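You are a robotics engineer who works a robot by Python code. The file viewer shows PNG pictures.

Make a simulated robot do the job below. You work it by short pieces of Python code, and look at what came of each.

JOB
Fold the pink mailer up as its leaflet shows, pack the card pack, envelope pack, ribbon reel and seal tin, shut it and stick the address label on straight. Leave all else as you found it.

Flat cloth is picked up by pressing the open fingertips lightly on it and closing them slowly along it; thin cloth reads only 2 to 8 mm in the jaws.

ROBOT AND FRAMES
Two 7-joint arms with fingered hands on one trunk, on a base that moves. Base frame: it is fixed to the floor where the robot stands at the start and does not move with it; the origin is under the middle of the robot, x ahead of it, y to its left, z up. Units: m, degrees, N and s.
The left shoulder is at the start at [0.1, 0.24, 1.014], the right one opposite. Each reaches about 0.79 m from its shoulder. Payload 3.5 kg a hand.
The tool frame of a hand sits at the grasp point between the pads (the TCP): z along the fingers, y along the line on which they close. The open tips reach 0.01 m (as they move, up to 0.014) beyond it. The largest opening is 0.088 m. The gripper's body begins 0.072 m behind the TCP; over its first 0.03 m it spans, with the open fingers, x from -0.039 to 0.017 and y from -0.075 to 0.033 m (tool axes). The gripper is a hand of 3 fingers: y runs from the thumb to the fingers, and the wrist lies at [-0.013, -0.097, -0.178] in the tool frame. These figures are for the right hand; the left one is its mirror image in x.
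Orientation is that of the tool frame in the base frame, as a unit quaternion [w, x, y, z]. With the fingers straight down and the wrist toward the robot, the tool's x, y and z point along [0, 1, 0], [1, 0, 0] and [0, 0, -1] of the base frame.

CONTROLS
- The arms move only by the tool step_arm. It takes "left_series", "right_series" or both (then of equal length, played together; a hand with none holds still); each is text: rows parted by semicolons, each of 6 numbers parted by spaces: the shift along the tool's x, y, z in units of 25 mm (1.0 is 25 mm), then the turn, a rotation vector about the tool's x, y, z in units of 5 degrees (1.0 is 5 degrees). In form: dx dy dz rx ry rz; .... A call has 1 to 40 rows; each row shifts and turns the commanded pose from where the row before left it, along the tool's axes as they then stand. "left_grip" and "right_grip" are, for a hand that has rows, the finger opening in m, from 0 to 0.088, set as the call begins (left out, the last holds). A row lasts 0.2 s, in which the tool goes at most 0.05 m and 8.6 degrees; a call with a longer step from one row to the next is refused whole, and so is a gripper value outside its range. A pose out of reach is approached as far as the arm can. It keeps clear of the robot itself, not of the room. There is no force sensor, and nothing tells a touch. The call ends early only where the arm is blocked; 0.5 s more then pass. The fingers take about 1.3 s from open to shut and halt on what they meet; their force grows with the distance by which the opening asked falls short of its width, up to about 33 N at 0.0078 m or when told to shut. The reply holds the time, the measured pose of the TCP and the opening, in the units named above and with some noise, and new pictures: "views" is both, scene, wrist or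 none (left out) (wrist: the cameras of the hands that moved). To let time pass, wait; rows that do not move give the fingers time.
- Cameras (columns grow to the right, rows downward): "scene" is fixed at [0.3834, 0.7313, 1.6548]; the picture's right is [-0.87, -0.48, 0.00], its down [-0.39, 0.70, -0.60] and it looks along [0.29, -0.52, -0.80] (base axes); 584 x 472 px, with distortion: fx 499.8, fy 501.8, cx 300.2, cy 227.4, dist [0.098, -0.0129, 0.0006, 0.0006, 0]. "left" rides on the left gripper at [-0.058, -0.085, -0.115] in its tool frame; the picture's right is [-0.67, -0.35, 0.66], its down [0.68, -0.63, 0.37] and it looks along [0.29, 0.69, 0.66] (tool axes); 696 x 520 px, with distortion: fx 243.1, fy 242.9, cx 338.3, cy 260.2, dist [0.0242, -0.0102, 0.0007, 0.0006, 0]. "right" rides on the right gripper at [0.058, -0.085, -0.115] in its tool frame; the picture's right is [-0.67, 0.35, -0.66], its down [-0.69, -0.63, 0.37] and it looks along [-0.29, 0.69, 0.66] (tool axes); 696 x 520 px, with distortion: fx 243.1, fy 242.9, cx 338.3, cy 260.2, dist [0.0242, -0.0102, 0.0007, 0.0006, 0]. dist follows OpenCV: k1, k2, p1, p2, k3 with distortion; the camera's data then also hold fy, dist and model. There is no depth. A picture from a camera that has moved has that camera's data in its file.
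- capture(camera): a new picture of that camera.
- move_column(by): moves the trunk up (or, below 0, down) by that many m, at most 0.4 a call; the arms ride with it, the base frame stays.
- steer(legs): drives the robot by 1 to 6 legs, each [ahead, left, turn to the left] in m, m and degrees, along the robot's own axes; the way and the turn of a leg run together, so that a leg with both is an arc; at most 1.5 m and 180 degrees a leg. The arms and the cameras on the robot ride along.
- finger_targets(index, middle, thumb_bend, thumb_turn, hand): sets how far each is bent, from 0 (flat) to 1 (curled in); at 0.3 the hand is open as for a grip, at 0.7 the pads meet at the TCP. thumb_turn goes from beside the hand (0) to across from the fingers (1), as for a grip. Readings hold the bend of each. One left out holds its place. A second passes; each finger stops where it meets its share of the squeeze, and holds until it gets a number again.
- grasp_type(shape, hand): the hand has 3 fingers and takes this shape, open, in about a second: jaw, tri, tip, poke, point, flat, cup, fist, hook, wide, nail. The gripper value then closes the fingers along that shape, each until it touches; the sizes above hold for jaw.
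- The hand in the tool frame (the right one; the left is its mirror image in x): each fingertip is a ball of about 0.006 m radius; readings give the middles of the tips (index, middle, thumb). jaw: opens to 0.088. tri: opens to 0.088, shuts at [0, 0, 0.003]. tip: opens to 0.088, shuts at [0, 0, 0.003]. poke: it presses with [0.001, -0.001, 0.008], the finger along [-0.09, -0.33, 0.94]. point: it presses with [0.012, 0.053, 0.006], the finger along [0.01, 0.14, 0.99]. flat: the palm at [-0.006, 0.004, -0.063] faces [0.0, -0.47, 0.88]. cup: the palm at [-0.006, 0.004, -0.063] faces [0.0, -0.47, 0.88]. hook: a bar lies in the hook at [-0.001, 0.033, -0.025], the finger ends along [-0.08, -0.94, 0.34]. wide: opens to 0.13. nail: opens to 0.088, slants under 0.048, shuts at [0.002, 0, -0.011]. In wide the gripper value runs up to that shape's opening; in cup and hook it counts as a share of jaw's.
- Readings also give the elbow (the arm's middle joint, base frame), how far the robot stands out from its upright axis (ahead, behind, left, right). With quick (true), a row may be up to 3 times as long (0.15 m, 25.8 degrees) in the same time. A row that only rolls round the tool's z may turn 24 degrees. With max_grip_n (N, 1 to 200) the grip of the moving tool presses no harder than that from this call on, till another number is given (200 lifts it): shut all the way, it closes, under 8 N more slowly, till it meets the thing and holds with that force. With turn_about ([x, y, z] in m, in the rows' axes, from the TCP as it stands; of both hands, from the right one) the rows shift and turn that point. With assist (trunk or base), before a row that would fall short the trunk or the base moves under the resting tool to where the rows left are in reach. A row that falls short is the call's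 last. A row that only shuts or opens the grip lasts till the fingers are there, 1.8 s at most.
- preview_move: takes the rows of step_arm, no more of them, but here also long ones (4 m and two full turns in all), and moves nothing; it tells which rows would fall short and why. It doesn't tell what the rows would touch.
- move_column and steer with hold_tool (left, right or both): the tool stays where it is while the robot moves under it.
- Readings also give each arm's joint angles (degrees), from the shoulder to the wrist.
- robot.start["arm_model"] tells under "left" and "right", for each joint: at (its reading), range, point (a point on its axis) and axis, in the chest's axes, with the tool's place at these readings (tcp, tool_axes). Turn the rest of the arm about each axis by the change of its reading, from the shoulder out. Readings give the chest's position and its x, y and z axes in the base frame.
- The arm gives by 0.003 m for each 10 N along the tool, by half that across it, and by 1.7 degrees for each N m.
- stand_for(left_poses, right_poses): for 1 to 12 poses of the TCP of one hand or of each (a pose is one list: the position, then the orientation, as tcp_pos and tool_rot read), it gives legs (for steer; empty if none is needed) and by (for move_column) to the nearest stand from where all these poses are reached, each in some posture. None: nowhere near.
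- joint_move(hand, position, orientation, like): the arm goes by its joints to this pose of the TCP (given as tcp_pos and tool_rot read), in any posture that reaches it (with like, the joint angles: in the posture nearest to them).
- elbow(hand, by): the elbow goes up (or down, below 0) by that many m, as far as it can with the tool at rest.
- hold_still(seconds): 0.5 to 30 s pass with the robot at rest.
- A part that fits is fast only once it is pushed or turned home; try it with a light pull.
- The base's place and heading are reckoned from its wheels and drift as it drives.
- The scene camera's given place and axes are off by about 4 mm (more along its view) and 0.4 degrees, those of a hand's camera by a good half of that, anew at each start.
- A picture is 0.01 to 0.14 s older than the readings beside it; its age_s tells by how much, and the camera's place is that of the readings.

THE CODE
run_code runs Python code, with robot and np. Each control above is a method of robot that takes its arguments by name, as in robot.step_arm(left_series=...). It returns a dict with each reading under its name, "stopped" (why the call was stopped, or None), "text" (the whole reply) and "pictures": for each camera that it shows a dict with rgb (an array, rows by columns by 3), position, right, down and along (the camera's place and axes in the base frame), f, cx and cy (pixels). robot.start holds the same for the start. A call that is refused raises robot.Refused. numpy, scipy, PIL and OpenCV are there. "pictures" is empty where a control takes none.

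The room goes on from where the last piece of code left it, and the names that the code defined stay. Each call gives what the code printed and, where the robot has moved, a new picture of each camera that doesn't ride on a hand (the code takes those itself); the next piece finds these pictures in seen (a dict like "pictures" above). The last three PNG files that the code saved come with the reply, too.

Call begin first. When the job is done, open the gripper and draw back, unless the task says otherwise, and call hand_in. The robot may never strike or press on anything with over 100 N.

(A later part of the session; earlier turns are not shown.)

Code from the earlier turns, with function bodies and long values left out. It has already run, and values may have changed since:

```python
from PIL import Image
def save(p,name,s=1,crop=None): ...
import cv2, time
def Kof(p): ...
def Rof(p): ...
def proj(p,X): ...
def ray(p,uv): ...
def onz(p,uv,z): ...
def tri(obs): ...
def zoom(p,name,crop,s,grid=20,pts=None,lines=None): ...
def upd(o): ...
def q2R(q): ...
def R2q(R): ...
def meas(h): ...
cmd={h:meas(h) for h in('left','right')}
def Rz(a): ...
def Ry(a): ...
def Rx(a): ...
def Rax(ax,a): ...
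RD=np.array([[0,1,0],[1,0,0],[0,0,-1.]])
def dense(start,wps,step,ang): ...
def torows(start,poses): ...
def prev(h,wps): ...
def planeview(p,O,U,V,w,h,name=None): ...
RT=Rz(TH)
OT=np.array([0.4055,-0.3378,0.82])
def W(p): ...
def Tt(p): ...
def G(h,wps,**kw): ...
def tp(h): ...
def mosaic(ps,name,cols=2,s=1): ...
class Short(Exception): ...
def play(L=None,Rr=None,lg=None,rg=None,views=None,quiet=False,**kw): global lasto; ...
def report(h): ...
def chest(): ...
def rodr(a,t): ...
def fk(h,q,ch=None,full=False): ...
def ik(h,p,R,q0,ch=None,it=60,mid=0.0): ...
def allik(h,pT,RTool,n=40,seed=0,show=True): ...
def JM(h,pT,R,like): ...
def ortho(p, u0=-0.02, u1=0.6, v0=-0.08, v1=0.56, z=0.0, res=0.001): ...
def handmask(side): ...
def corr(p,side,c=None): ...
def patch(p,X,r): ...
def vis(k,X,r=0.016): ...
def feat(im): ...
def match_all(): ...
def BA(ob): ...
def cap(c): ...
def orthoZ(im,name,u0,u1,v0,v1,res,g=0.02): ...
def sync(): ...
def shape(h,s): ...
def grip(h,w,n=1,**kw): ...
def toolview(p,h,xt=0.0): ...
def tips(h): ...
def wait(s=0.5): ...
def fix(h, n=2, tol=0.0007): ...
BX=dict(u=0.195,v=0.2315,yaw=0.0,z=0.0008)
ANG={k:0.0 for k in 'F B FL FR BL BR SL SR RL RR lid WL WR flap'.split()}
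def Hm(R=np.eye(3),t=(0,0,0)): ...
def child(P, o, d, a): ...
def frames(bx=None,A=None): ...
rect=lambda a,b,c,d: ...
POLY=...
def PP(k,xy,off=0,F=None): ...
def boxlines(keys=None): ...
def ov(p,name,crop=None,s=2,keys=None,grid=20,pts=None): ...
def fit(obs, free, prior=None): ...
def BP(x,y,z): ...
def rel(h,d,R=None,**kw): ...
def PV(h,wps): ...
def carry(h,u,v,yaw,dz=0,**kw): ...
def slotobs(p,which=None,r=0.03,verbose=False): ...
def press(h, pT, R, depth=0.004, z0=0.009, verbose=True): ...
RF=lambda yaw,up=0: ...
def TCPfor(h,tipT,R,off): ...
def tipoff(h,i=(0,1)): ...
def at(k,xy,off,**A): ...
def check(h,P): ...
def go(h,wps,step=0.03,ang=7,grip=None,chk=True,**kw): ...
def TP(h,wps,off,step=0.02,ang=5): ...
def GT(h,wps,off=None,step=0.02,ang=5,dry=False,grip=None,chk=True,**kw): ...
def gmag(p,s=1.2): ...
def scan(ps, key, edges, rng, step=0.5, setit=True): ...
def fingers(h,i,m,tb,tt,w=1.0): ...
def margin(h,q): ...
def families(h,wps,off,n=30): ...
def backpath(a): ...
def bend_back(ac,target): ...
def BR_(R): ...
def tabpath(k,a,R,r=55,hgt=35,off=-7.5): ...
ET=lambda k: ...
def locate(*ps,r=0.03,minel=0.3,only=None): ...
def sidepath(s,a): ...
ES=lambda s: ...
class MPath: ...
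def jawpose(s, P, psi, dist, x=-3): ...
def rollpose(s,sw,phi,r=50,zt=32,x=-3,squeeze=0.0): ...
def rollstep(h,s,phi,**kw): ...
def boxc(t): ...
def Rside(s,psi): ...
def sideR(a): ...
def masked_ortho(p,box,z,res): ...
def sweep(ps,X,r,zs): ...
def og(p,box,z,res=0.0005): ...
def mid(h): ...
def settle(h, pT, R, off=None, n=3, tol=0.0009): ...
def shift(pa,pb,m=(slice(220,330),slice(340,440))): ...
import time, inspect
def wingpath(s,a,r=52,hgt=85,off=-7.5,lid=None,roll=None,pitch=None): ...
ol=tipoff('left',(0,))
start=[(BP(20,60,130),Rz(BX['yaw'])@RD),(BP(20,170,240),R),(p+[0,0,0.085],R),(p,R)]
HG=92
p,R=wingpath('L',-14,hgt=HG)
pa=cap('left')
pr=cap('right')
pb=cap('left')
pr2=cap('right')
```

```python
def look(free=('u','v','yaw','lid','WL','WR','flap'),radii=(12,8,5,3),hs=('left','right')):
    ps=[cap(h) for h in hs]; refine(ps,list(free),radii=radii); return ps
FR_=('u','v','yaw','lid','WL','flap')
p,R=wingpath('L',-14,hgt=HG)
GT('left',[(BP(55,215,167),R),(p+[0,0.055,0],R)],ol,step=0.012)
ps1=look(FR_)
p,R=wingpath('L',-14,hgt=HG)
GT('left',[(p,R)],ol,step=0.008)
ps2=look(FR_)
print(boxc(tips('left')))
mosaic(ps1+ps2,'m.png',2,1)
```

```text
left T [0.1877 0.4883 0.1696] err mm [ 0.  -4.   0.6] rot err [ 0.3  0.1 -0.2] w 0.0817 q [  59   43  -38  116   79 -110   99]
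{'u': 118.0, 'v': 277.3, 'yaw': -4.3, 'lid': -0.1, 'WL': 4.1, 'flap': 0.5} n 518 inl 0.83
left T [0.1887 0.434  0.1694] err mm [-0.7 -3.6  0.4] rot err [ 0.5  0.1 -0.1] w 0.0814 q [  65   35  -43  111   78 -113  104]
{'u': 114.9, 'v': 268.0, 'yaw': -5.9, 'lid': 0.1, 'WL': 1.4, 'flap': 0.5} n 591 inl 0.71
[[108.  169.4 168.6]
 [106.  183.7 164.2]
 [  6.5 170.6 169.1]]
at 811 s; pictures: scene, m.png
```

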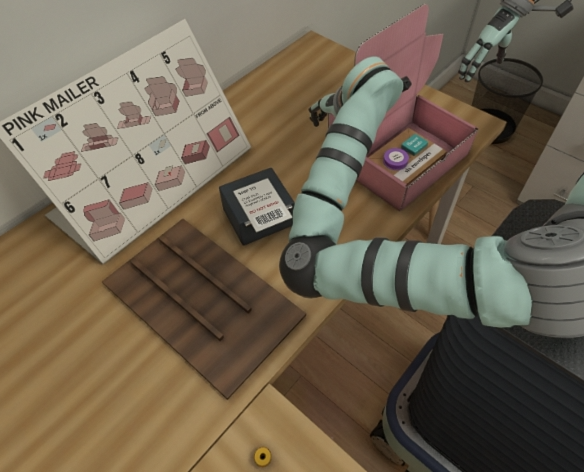

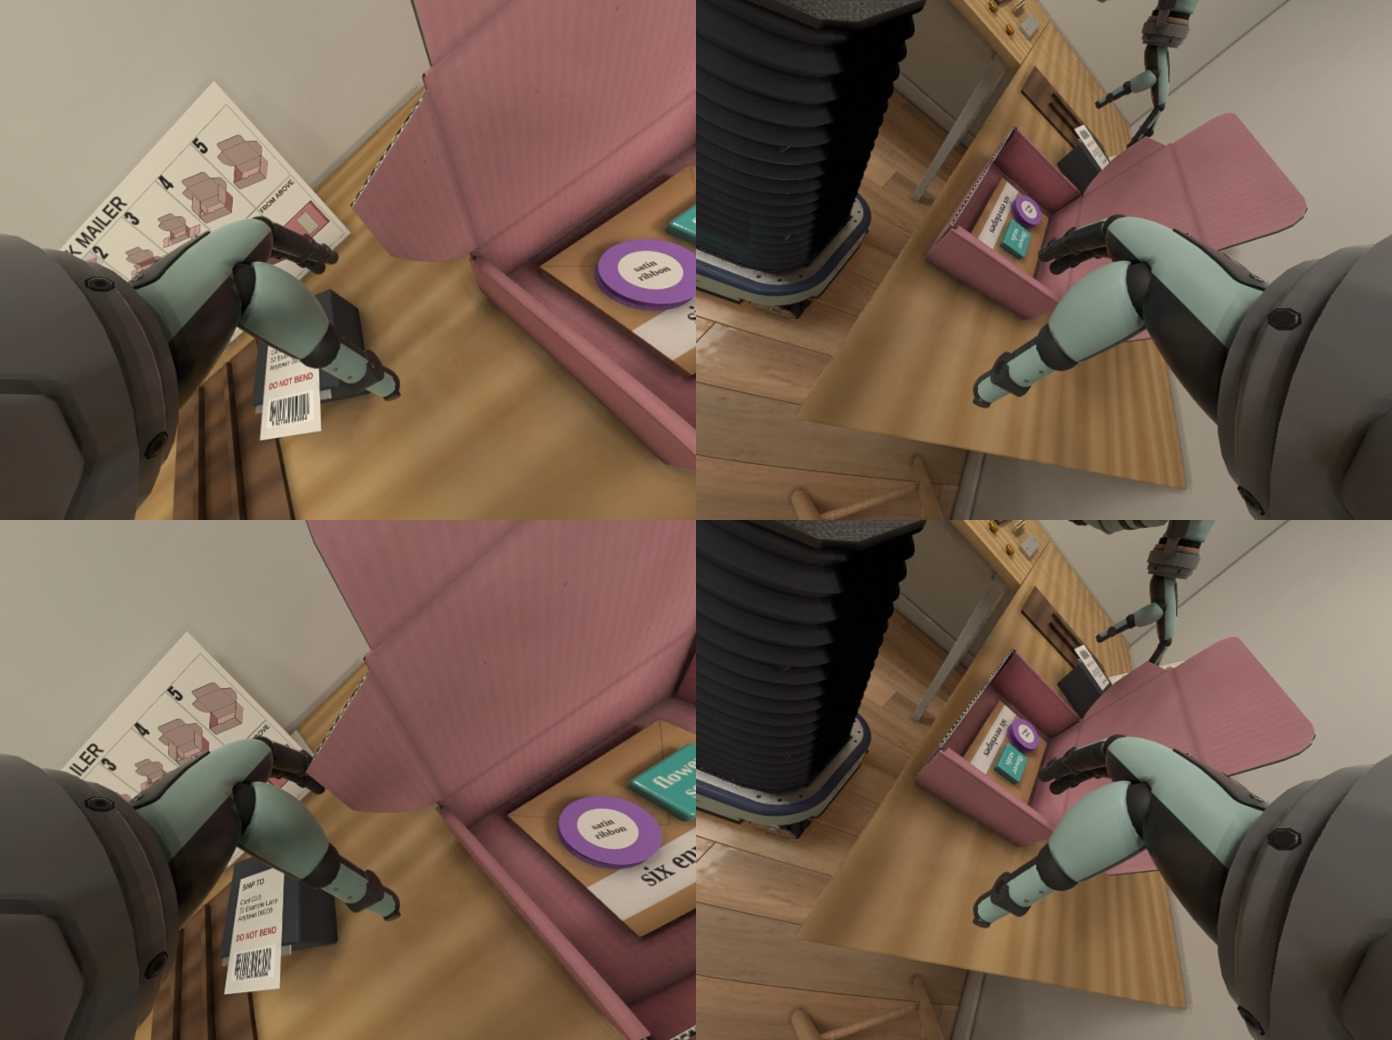

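```python
tpL=tp('left'); tl=tips('left')
ps3=robot.capture(camera='scene')['pictures']['scene']
GT('left',[(p+[0,0.04,0],R)],ol,step=0.012)
ps4=look(('u','v','yaw','lid','WL','flap'),radii=(20,12,8,5,3))
wc=[W(at('WL',xy,0)) for xy in POLY['WL']]
zoom(ps2[1],'z1.png',(380,30,540,190),6,grid=0,pts=[W(t) for t in tl]+wc)
zoom(ps2[0],'z2.png',(200,130,460,330),4,grid=0,pts=[W(t) for t in tl]+wc)
zoom(ps3,'z3.png',(290,30,430,170),6,grid=0)
print(boxc(tl), boxc(np.array([at('WL',xy,0) for xy in POLY['WL']])))
```

```text
left T [0.1885 0.4738 0.1702] err mm [-0.9 -3.8  1.2] rot err [ 0.5  0.1 -0.2] w 0.0816 q [  61   41  -40  114   79 -110  100]
{'u': 114.4, 'v': 265.2, 'yaw': -5.9, 'lid': 0.3, 'WL': 3.5, 'flap': 3.3} n 519 inl 0.84
[[108.3 172.1 168.6]
 [106.3 186.5 164.2]
 [  6.7 173.4 169.1]] [[ 83.1 110.5  77.2]
 [ 82.4 123.5  80.7]
 [ 81.9 138.4  89.8]
 [ 81.7 152.4 105.8]
 [ 81.7 176.4 141.8]
 [ 84.2 176.4 201.8]
 [ 89.2 110.5 223.6]]
at 813 s; pictures: scene, z1.png, z2.png, z3.png
```

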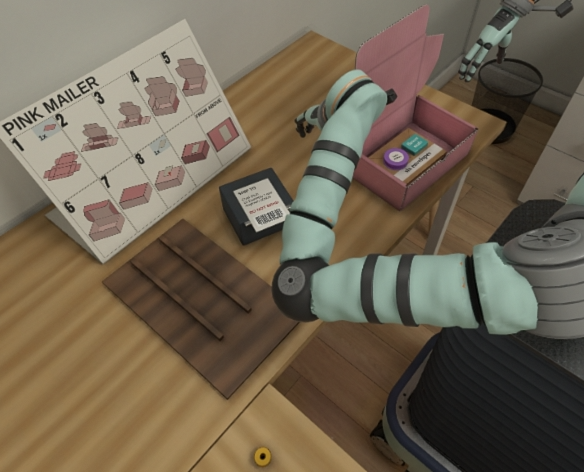

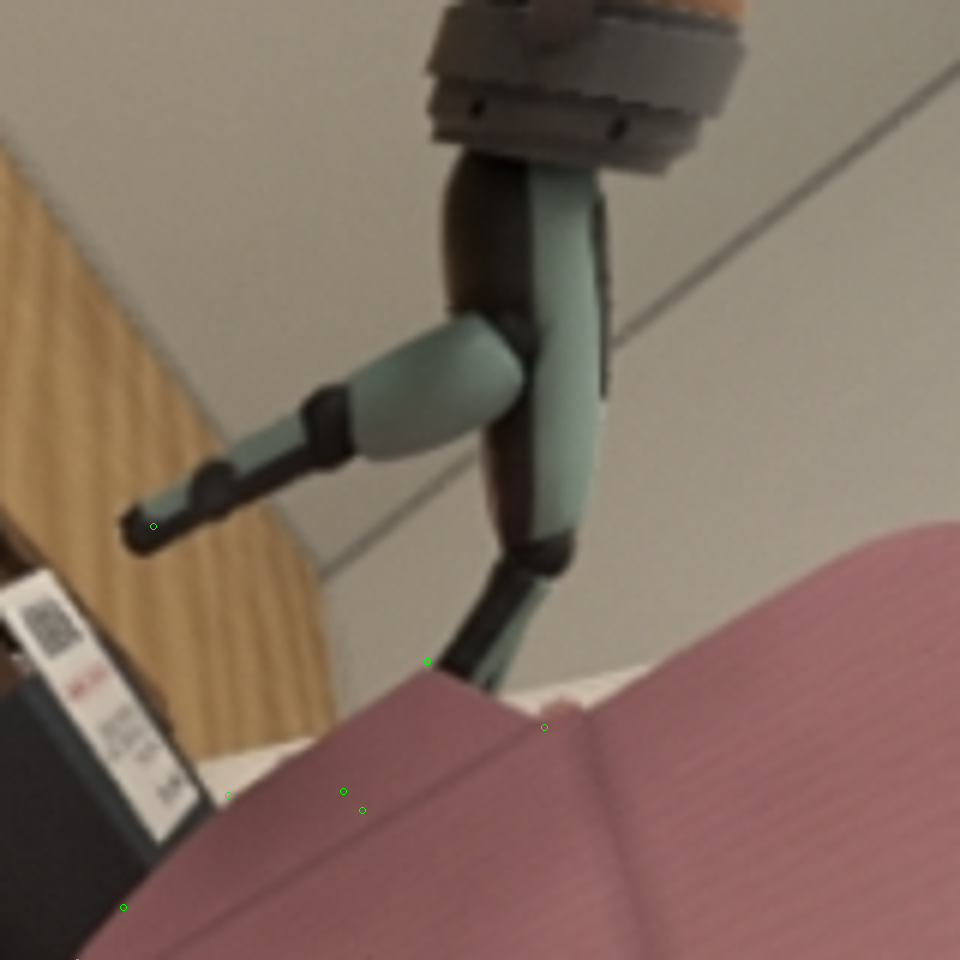

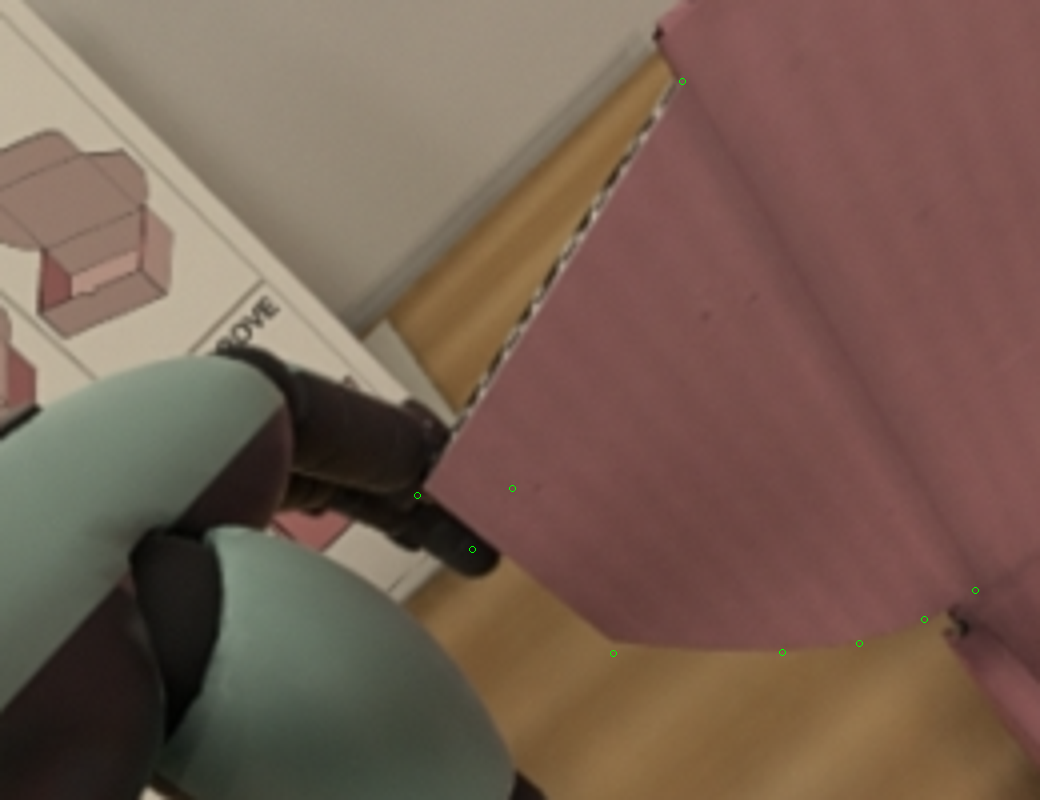

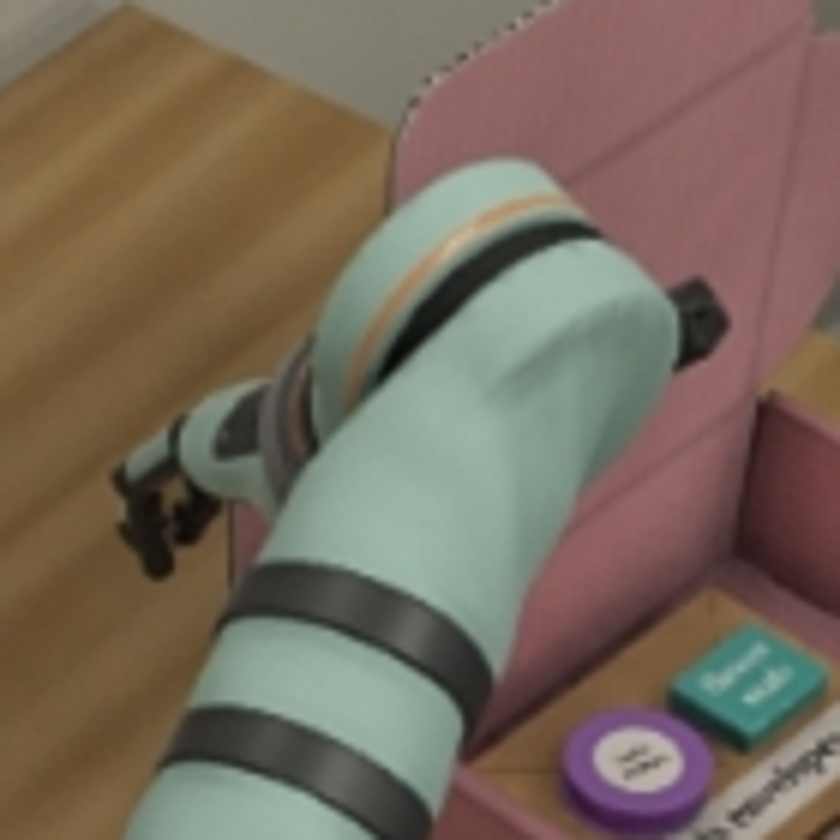

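```python
GT('left',[(p+[-0.06,0.07,0.0],R)],ol,step=0.015,quiet=True)
Rs=Rside('R',3)
G('right',[(BP(-5,-135,135),Rs),(BP(-5,-119,110),Rs)],grip=0.04,step=0.015)
ps4=look(('u','v','yaw','lid','WL','flap'))
Rs=Rside('R',3)
settle('right',BP(-5,-118,95),Rs,n=2)
ov(cap('right'),'o.png',s=2)
print(boxc(tips('right')))
```

```text
right T [0.0954 0.1433 0.1087] err mm [-1.9 -4.  -1.3] rot err [ 0.2  0.  -0.1] w 0.039 q [  98   87 -112  111  -48   44   91]
{'u': 113.4, 'v': 265.4, 'yaw': -5.8, 'lid': 0.7, 'WL': 3.6, 'flap': 3.2} n 491 inl 0.83
settled [-0.3  0.5 -0.5] [-0.6  0.1  0.3]
[[ -11.6  -91.6   95.4]
 [   1.9  -91.2   95.5]
 [  -5.9 -143.8   93.6]]
at 823 s; pictures: scene, o.png
```

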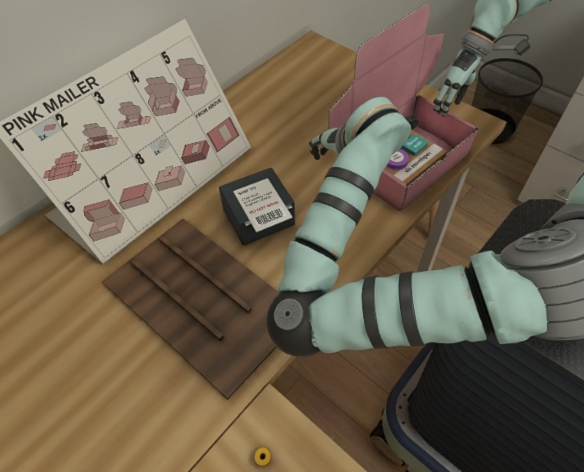

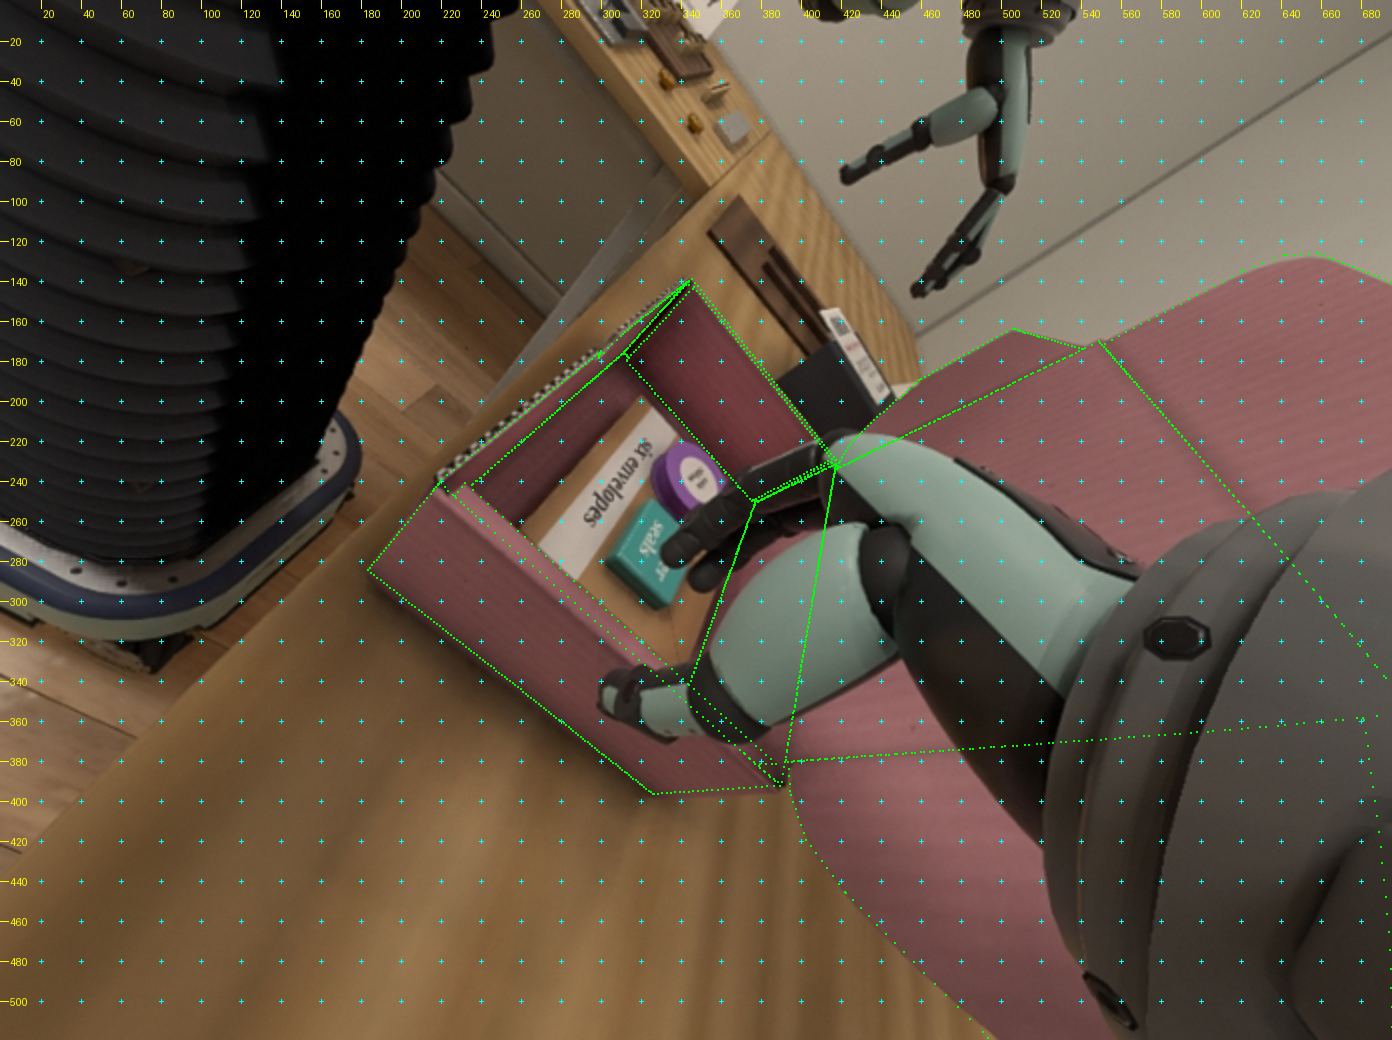

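```python
rel('right',(0,0,-0.05),step=0.012)
grip('right',0.0,3,max_grip_n=25)
print(boxc(tips('right')))
carry('right',0.148,0.28,0.0,step=0.006,ang=1.5)
ps4=look(('u','v','yaw','lid','WL','flap'),radii=(20,12,8,5,3))
print(boxc(tips('right')),boxc(tips('left')))
ov(ps4[1],'o.png',s=1.5);ov(ps4[0],'o2.png',s=1.5)
```

```text
right T [0.0954 0.148  0.0478] err mm [ 0.4 -3.7 -1.8] rot err [0.  0.1 0.1] w 0.039 q [  89   80 -111  108  -45   37   87]
right T [0.0954 0.1477 0.0477] err mm [ 0.5 -4.  -1.9] rot err [0.  0.1 0.1] w 0.0047 q [  89   80 -111  108  -45   37   87]
[[ -11.3 -112.9   45.2]
 [   4.7 -111.6   45.8]
 [  -6.2 -129.1   44.9]]
right T [0.1399 0.1619 0.0488] err mm [-1.3 -3.1 -0.8] rot err [0.  0.1 0. ] w 0.0041 q [  88   71 -108   94  -44   47   78]
{'u': 139.3, 'v': 281.2, 'yaw': 3.9, 'lid': 0.0, 'WL': 1.7, 'flap': -1.4} n 511 inl 0.83
[[ -12.5 -112.6   46.3]
 [   1.5 -112.5   45.9]
 [  -8.6 -129.1   46. ]] [[ 52.9 211.8 166.8]
 [ 57.4 225.9 163.4]
 [-42.9 230.1 167.9]]
at 833 s; pictures: scene, o.png, o2.png
```

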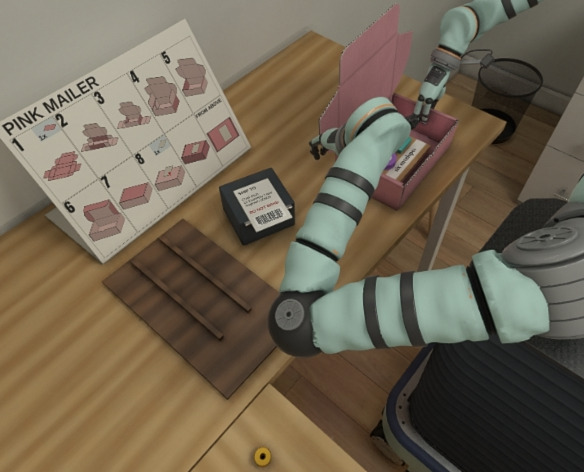

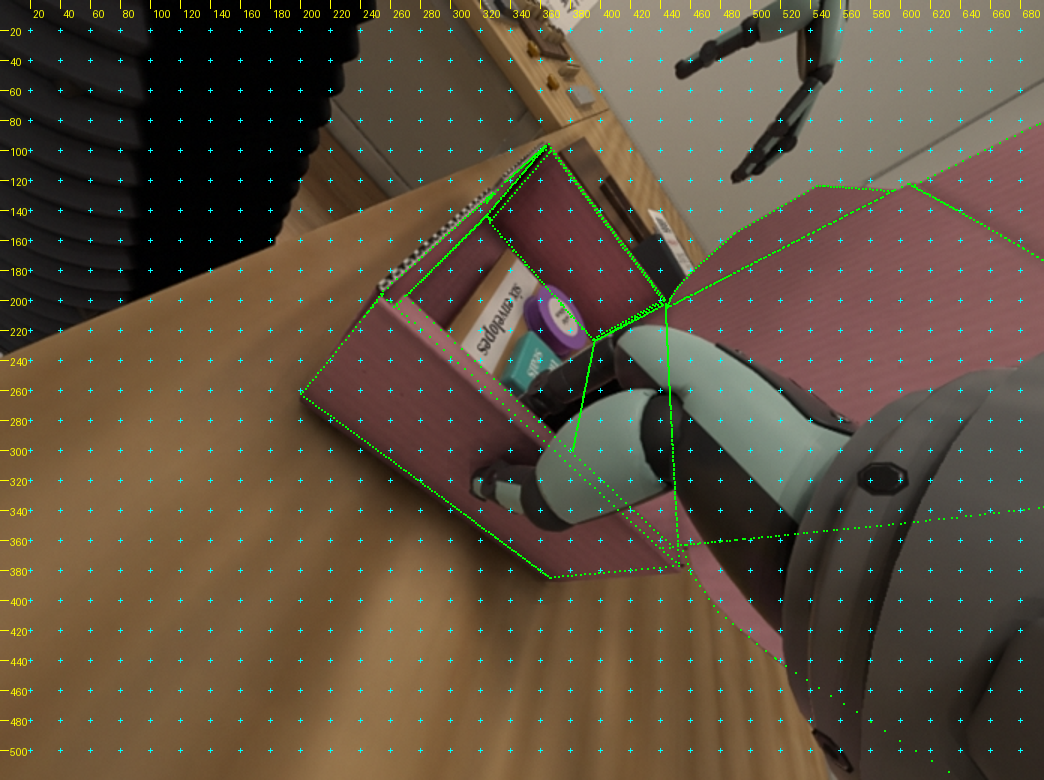

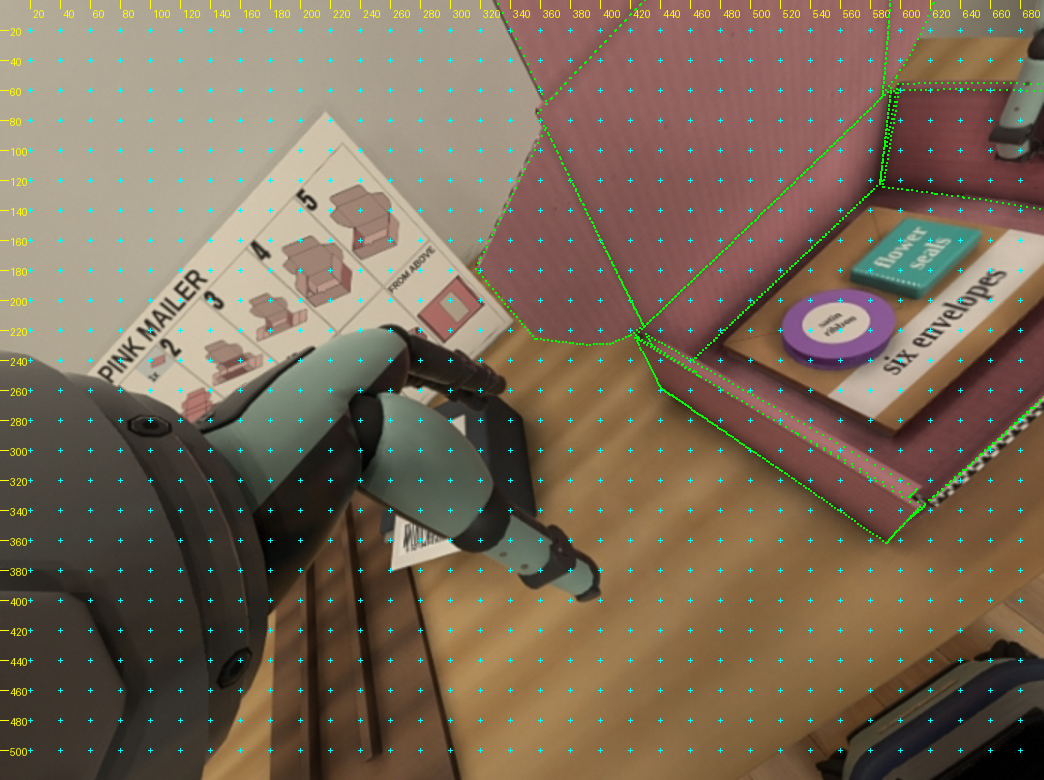

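```python
p_,R_=Tt(cmd['right'][0]),RT.T@cmd['right'][1]
G('right',[(p_,Rz(-7)@R_)],ang=1.5)
BX['yaw']-=4;BX['u']+=0.008
def wingpath(s,a,r=52,hgt=92,off=-7.5,lid=None):
    g=1 if s=='L' else -1
    A={'W'+s:a}
    if lid is not None: A['lid']=lid
    ro=np.interp(a,[0,60,130],[8,22,25]); pi=np.interp(a,[0,45,90,130],[25,25,10,0])
    return (at('W'+s,(r,-g*hgt),off,**A),Rz(BX['yaw'])@Rx(-g*ro)@Ry(pi)@RD)
ps4=look(FR_)
p,R=wingpath('L',-14)
GT('left',[(BP(60,220,167),R),(p+[0,0.055,0],R)],ol,step=0.012,ang=4)
ps1=look(FR_)
p,R=wingpath('L',-14)
GT('left',[(p+[0,0.004,0],R)],ol,step=0.008)
ps2=look(FR_)
print(boxc(tips('left')))
mosaic(ps1+ps2,'m.png',2,1)
```

```text
right T [0.1396 0.1612 0.0494] err mm [-1.6 -3.9 -0.2] rot err [-0.1  0.  -0. ] w 0.0035 q [  89   73 -109   98  -43   40   87]
{'u': 140.9, 'v': 280.4, 'yaw': 3.5, 'lid': -0.2, 'WL': 2.1, 'flap': -0.4} n 531 inl 0.86
left T [0.1966 0.5018 0.1899] err mm [ 0.8 -5.2  0.9] rot err [ 0.5 -0.2 -0.5] w 0.0817 q [  73   43  -43   93  112 -122  102]
{'u': 148.9, 'v': 278.8, 'yaw': -0.6, 'lid': 10.8, 'WL': 1.4, 'flap': -0.4} n 395 inl 0.74
left T [0.197  0.4452 0.1919] err mm [-1.1 -5.  -0.1] rot err [ 0.4 -0.1 -0.1] w 0.0817 q [  77   34  -45   88  110 -122  102]
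{'u': 152.1, 'v': 278.7, 'yaw': -2.5, 'lid': 12.5, 'WL': 3.7, 'flap': 15.9} n 598 inl 0.71
[[ 79.8 162.3 170.4]
 [ 81.2 176.8 166.6]
 [ -8.  168.9 212.4]]
at 846 s; pictures: scene, m.png
```

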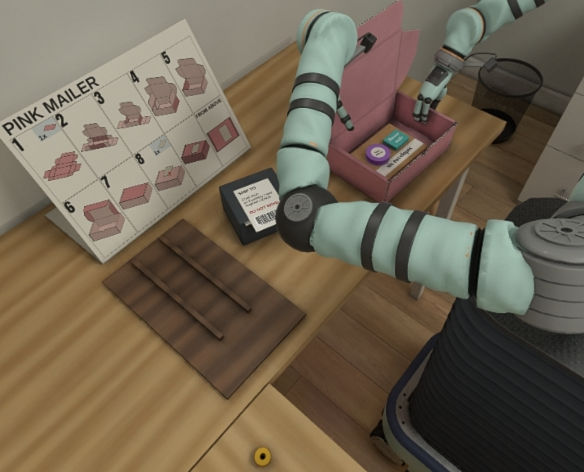

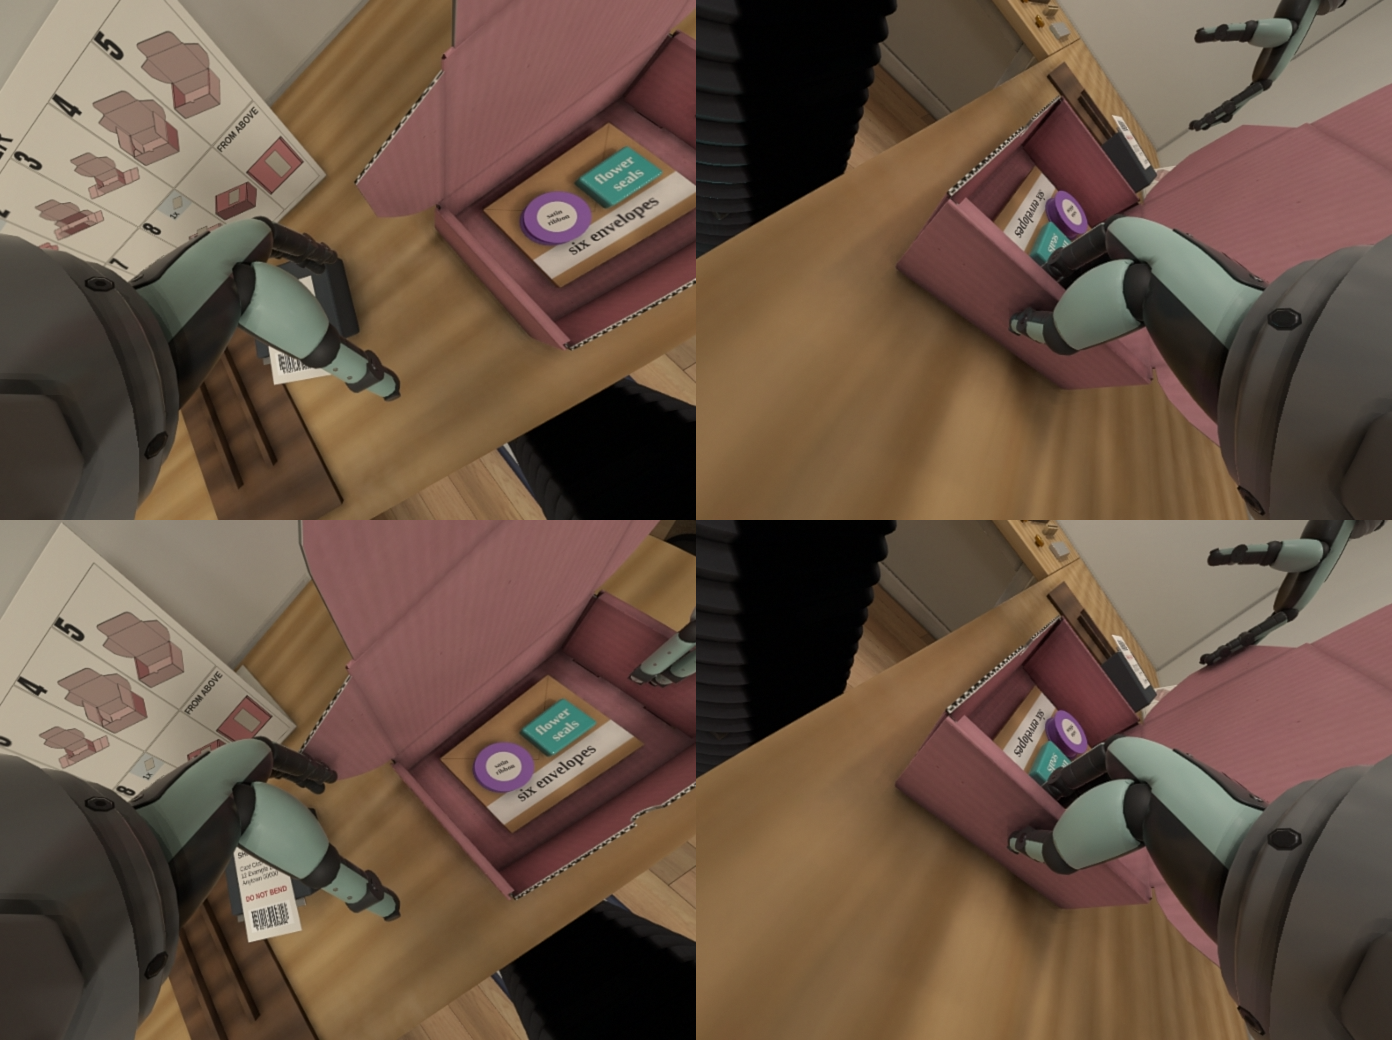

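```python
ANG.update(lid=0,WL=2,flap=0)
BX.update(u=0.145,v=0.279,yaw=1.5)
print('ps1 each');
for p_ in ps1:
    BX.update(u=0.145,v=0.279,yaw=1.5);ANG.update(lid=0)
    refine([p_],['u','v','yaw','lid'],radii=(20,12,8,5,3))
for p_ in ps2:
    BX.update(u=0.145,v=0.279,yaw=1.5);ANG.update(lid=0)
    refine([p_],['u','v','yaw','lid'],radii=(20,12,8,5,3))
refine(ps2,['u','v','yaw','lid'],radii=(12,8,5,3))
ov(ps2[0],'o.png',s=2);ov(ps2[1],'o2.png',s=2);ov(ps1[0],'o3.png',s=2)
```

```text
ps1 each
{'u': 154.0, 'v': 279.9, 'yaw': -3.0, 'lid': -0.2} n 245 inl 0.85
{'u': 152.5, 'v': 276.4, 'yaw': -2.5, 'lid': 16.1} n 256 inl 0.77
{'u': 153.1, 'v': 279.4, 'yaw': -3.4, 'lid': -0.6} n 373 inl 0.72
{'u': 152.0, 'v': 276.3, 'yaw': -2.8, 'lid': 5.5} n 251 inl 0.74
{'u': 153.4, 'v': 278.5, 'yaw': -3.3, 'lid': 5.2} n 605 inl 0.73
at 846 s; pictures: o.png, o2.png, o3.png
```

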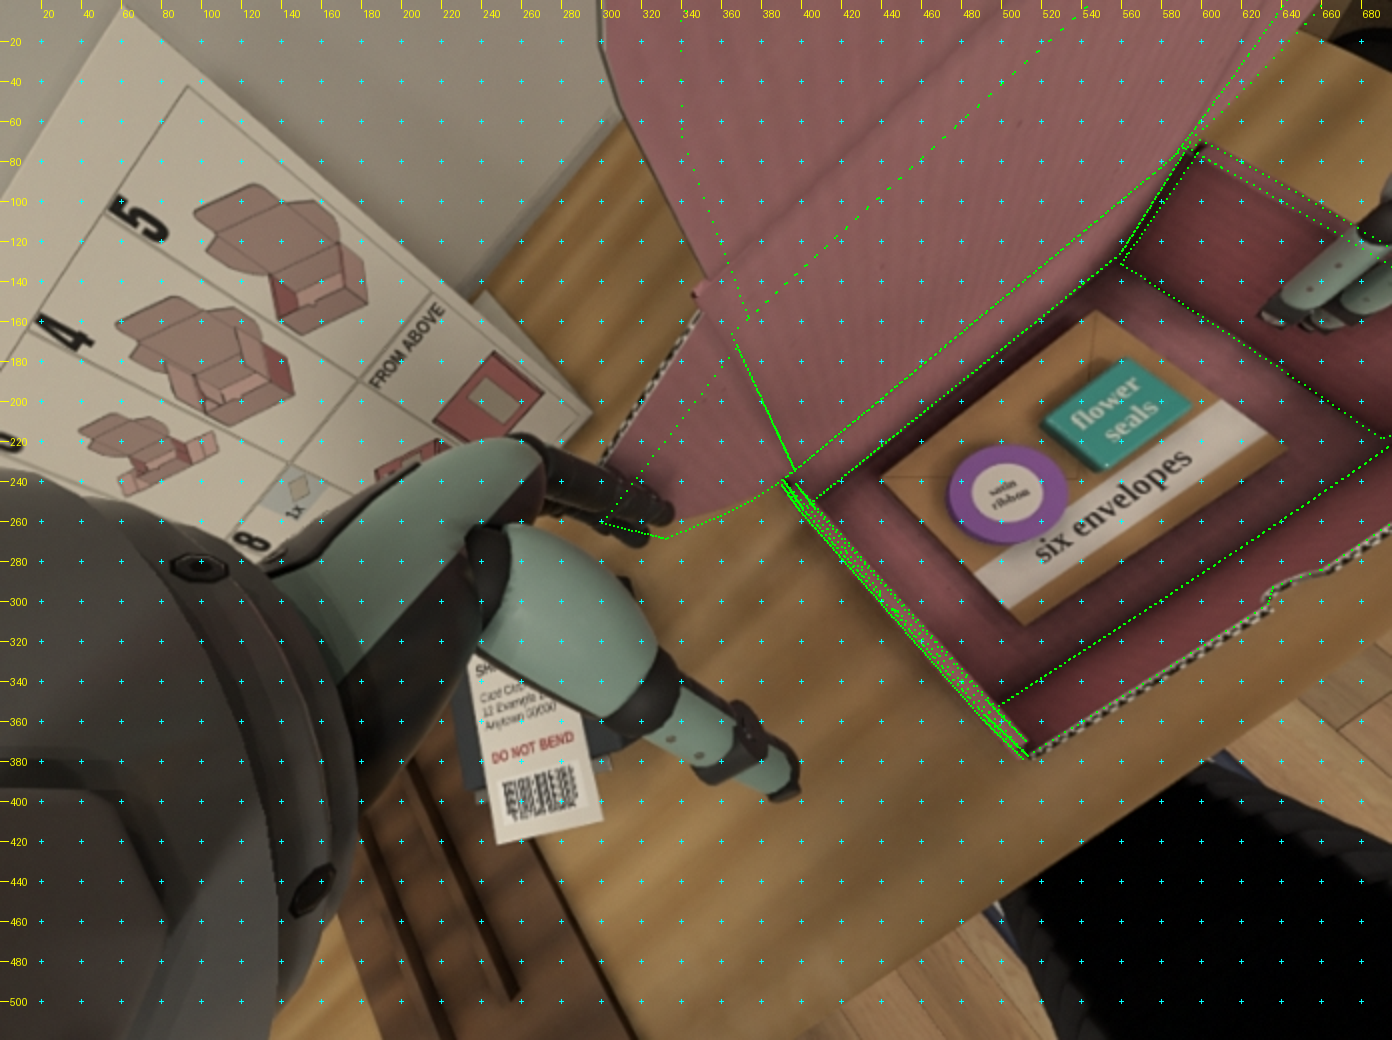

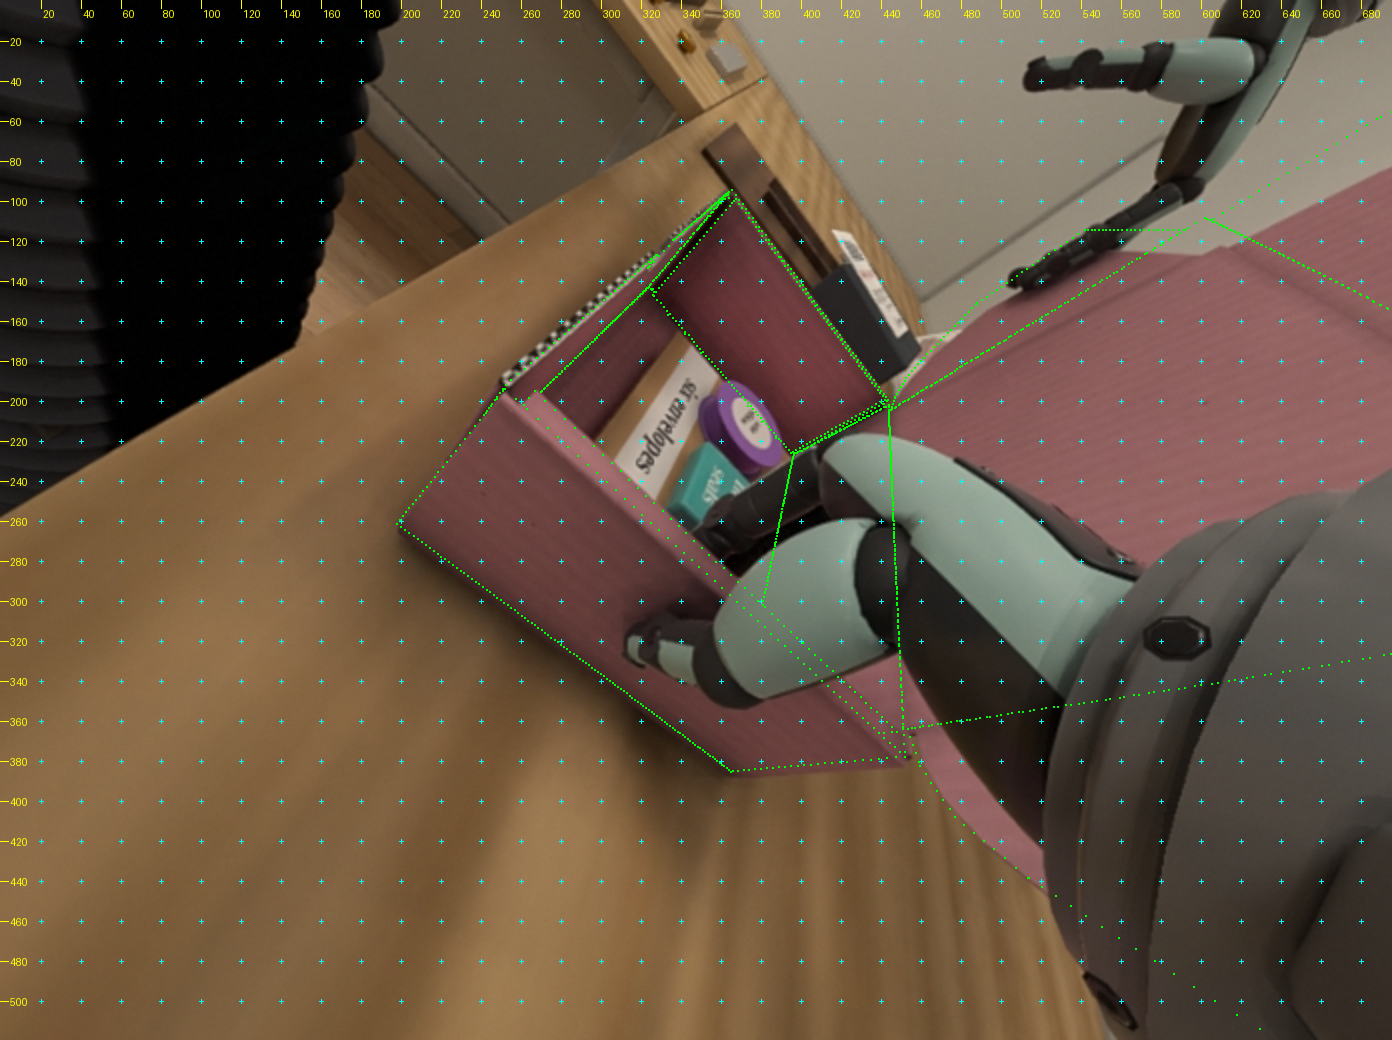

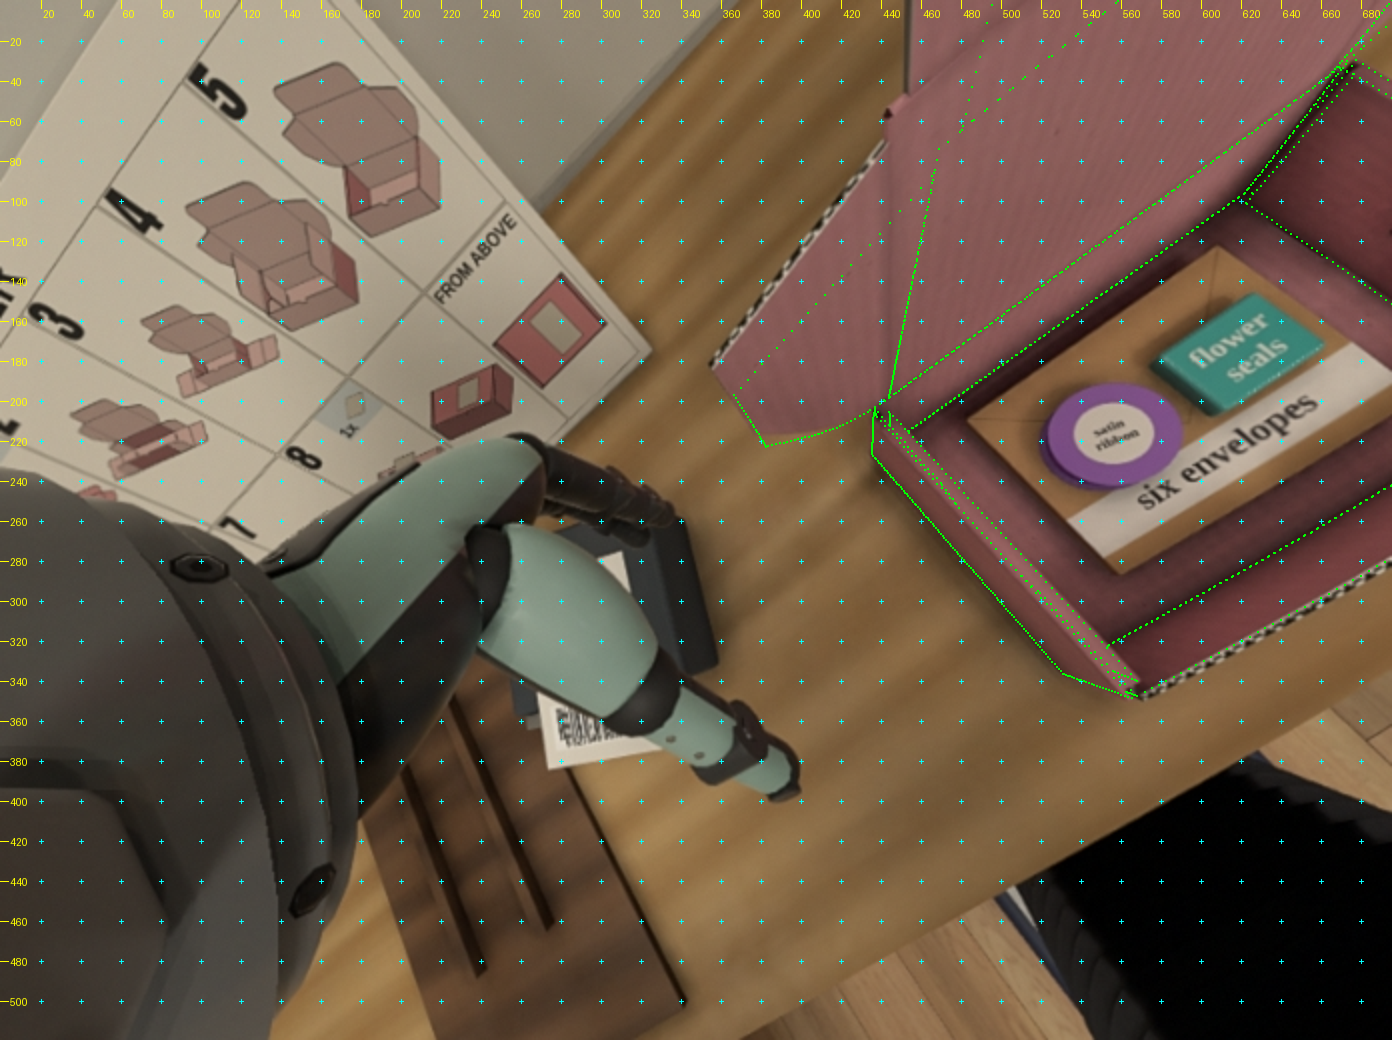

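```python
p_,R_=Tt(cmd['left'][0]),RT.T@cmd['left'][1]
G('left',[(p_+[-0.004,0.01,0],R_),(p_+[0,0.055,0],R_)],step=0.012)
def pinkmask(p):
    a=cv2.GaussianBlur(p['rgb'],(3,3),0).astype(float);r,g,b=a[...,0],a[...,1],a[...,2]
    pink=(r>g*1.2)&(b>g*0.9)&(b<r*0.95)&(r>30)
    bg=((r>g*1.05)&(b<g*0.8)&(r>60))|((abs(r-g)<0.1*r)&(b>0.8*g)&(r>=g)&(r>90))
    return pink.astype(np.int8)-(bg&~pink).astype(np.int8)
def silmask(p,F,keys):
    m=np.zeros(p['rgb'].shape[:2],np.uint8);C=np.array(p['position']);al=np.array(p['along'])
    for k in keys:
        P=np.array(POLY[k],float);P=np.concatenate([np.linspace(P[i],P[(i+1)%len(P)],6,endpoint=False) for i in range(len(P))])
        X=(F[k][:3,:3]@np.c_[P/1000,np.zeros(len(P))].T).T+F[k][:3,3];X=OT+X@RT.T
        d=X-C;ok=(d@al)/np.linalg.norm(d,axis=1)>0.3
        if ok.sum()<3: continue
        cv2.fillPoly(m,[np.round(proj(p,X[ok])*8).astype(np.int32)],1,shift=3)
    return m
print(W((0.1,0.2,0.3)),OT+np.array((0.1,0.2,0.3))@RT.T)
SK=['F','B','SL','SR','lid','WL','WR','flap','floor']
def sil(ps,free,steps=(8,4,2,1),verbose=True):
    Ms=[pinkmask(p) for p in ps]
    def sc():
        F=frames(BX,ANG);return sum(int((M*silmask(p,F,SK)).sum()) for p,M in zip(ps,Ms))
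    best=sc()
    for st in steps:
        for it in range(12):
            imp=False
            for k in free:
                D=BX if k in BX else ANG;h=st*(0.001 if k in 'uv' else 0.4 if k=='yaw' else 1 if k=='lid' else 2)
                for sg in (1,-1):
                    D[k]+=sg*h;s=sc()
                    if s>best: best=s;imp=True;break
                    D[k]-=sg*h
            if not imp: break
    if verbose: print('sil',{k:round((BX[k]*(1000 if k in 'uv' else 1)) if k in BX else ANG[k],1) for k in free})
ps1=[cap('left'),cap('right')]
t0=time.time();sil(ps1,['lid','u','v','yaw','WL','flap']);print(time.time()-t0)
refine(ps1,['u','v','yaw','lid','WL','flap'],radii=(4,3))
ov(ps1[0],'o.png',s=1.5);ov(ps1[1],'o2.png',s=1.5)
Image.fromarray(np.hstack([(pinkmask(p)+1).astype(np.uint8)*127 for p in ps1])).save('m.png')
```

```text
left T [0.1978 0.501  0.1925] err mm [-0.3 -4.2  0.5] rot err [ 0.2 -0.2 -0.2] w 0.0818 q [  73   42  -42   92  112 -122   98]
[ 0.5437 -0.162   1.12  ] [ 0.5437 -0.162   1.12  ]
sil {'lid': -1.8, 'u': 153.4, 'v': 277.5, 'yaw': -2.5, 'WL': 0, 'flap': -4}
1.055119514465332
{'u': 153.6, 'v': 278.6, 'yaw': -3.1, 'lid': -0.9, 'WL': -0.3, 'flap': -0.4} n 519 inl 0.75
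at 851 s; pictures: scene, o.png, o2.png, m.png
```

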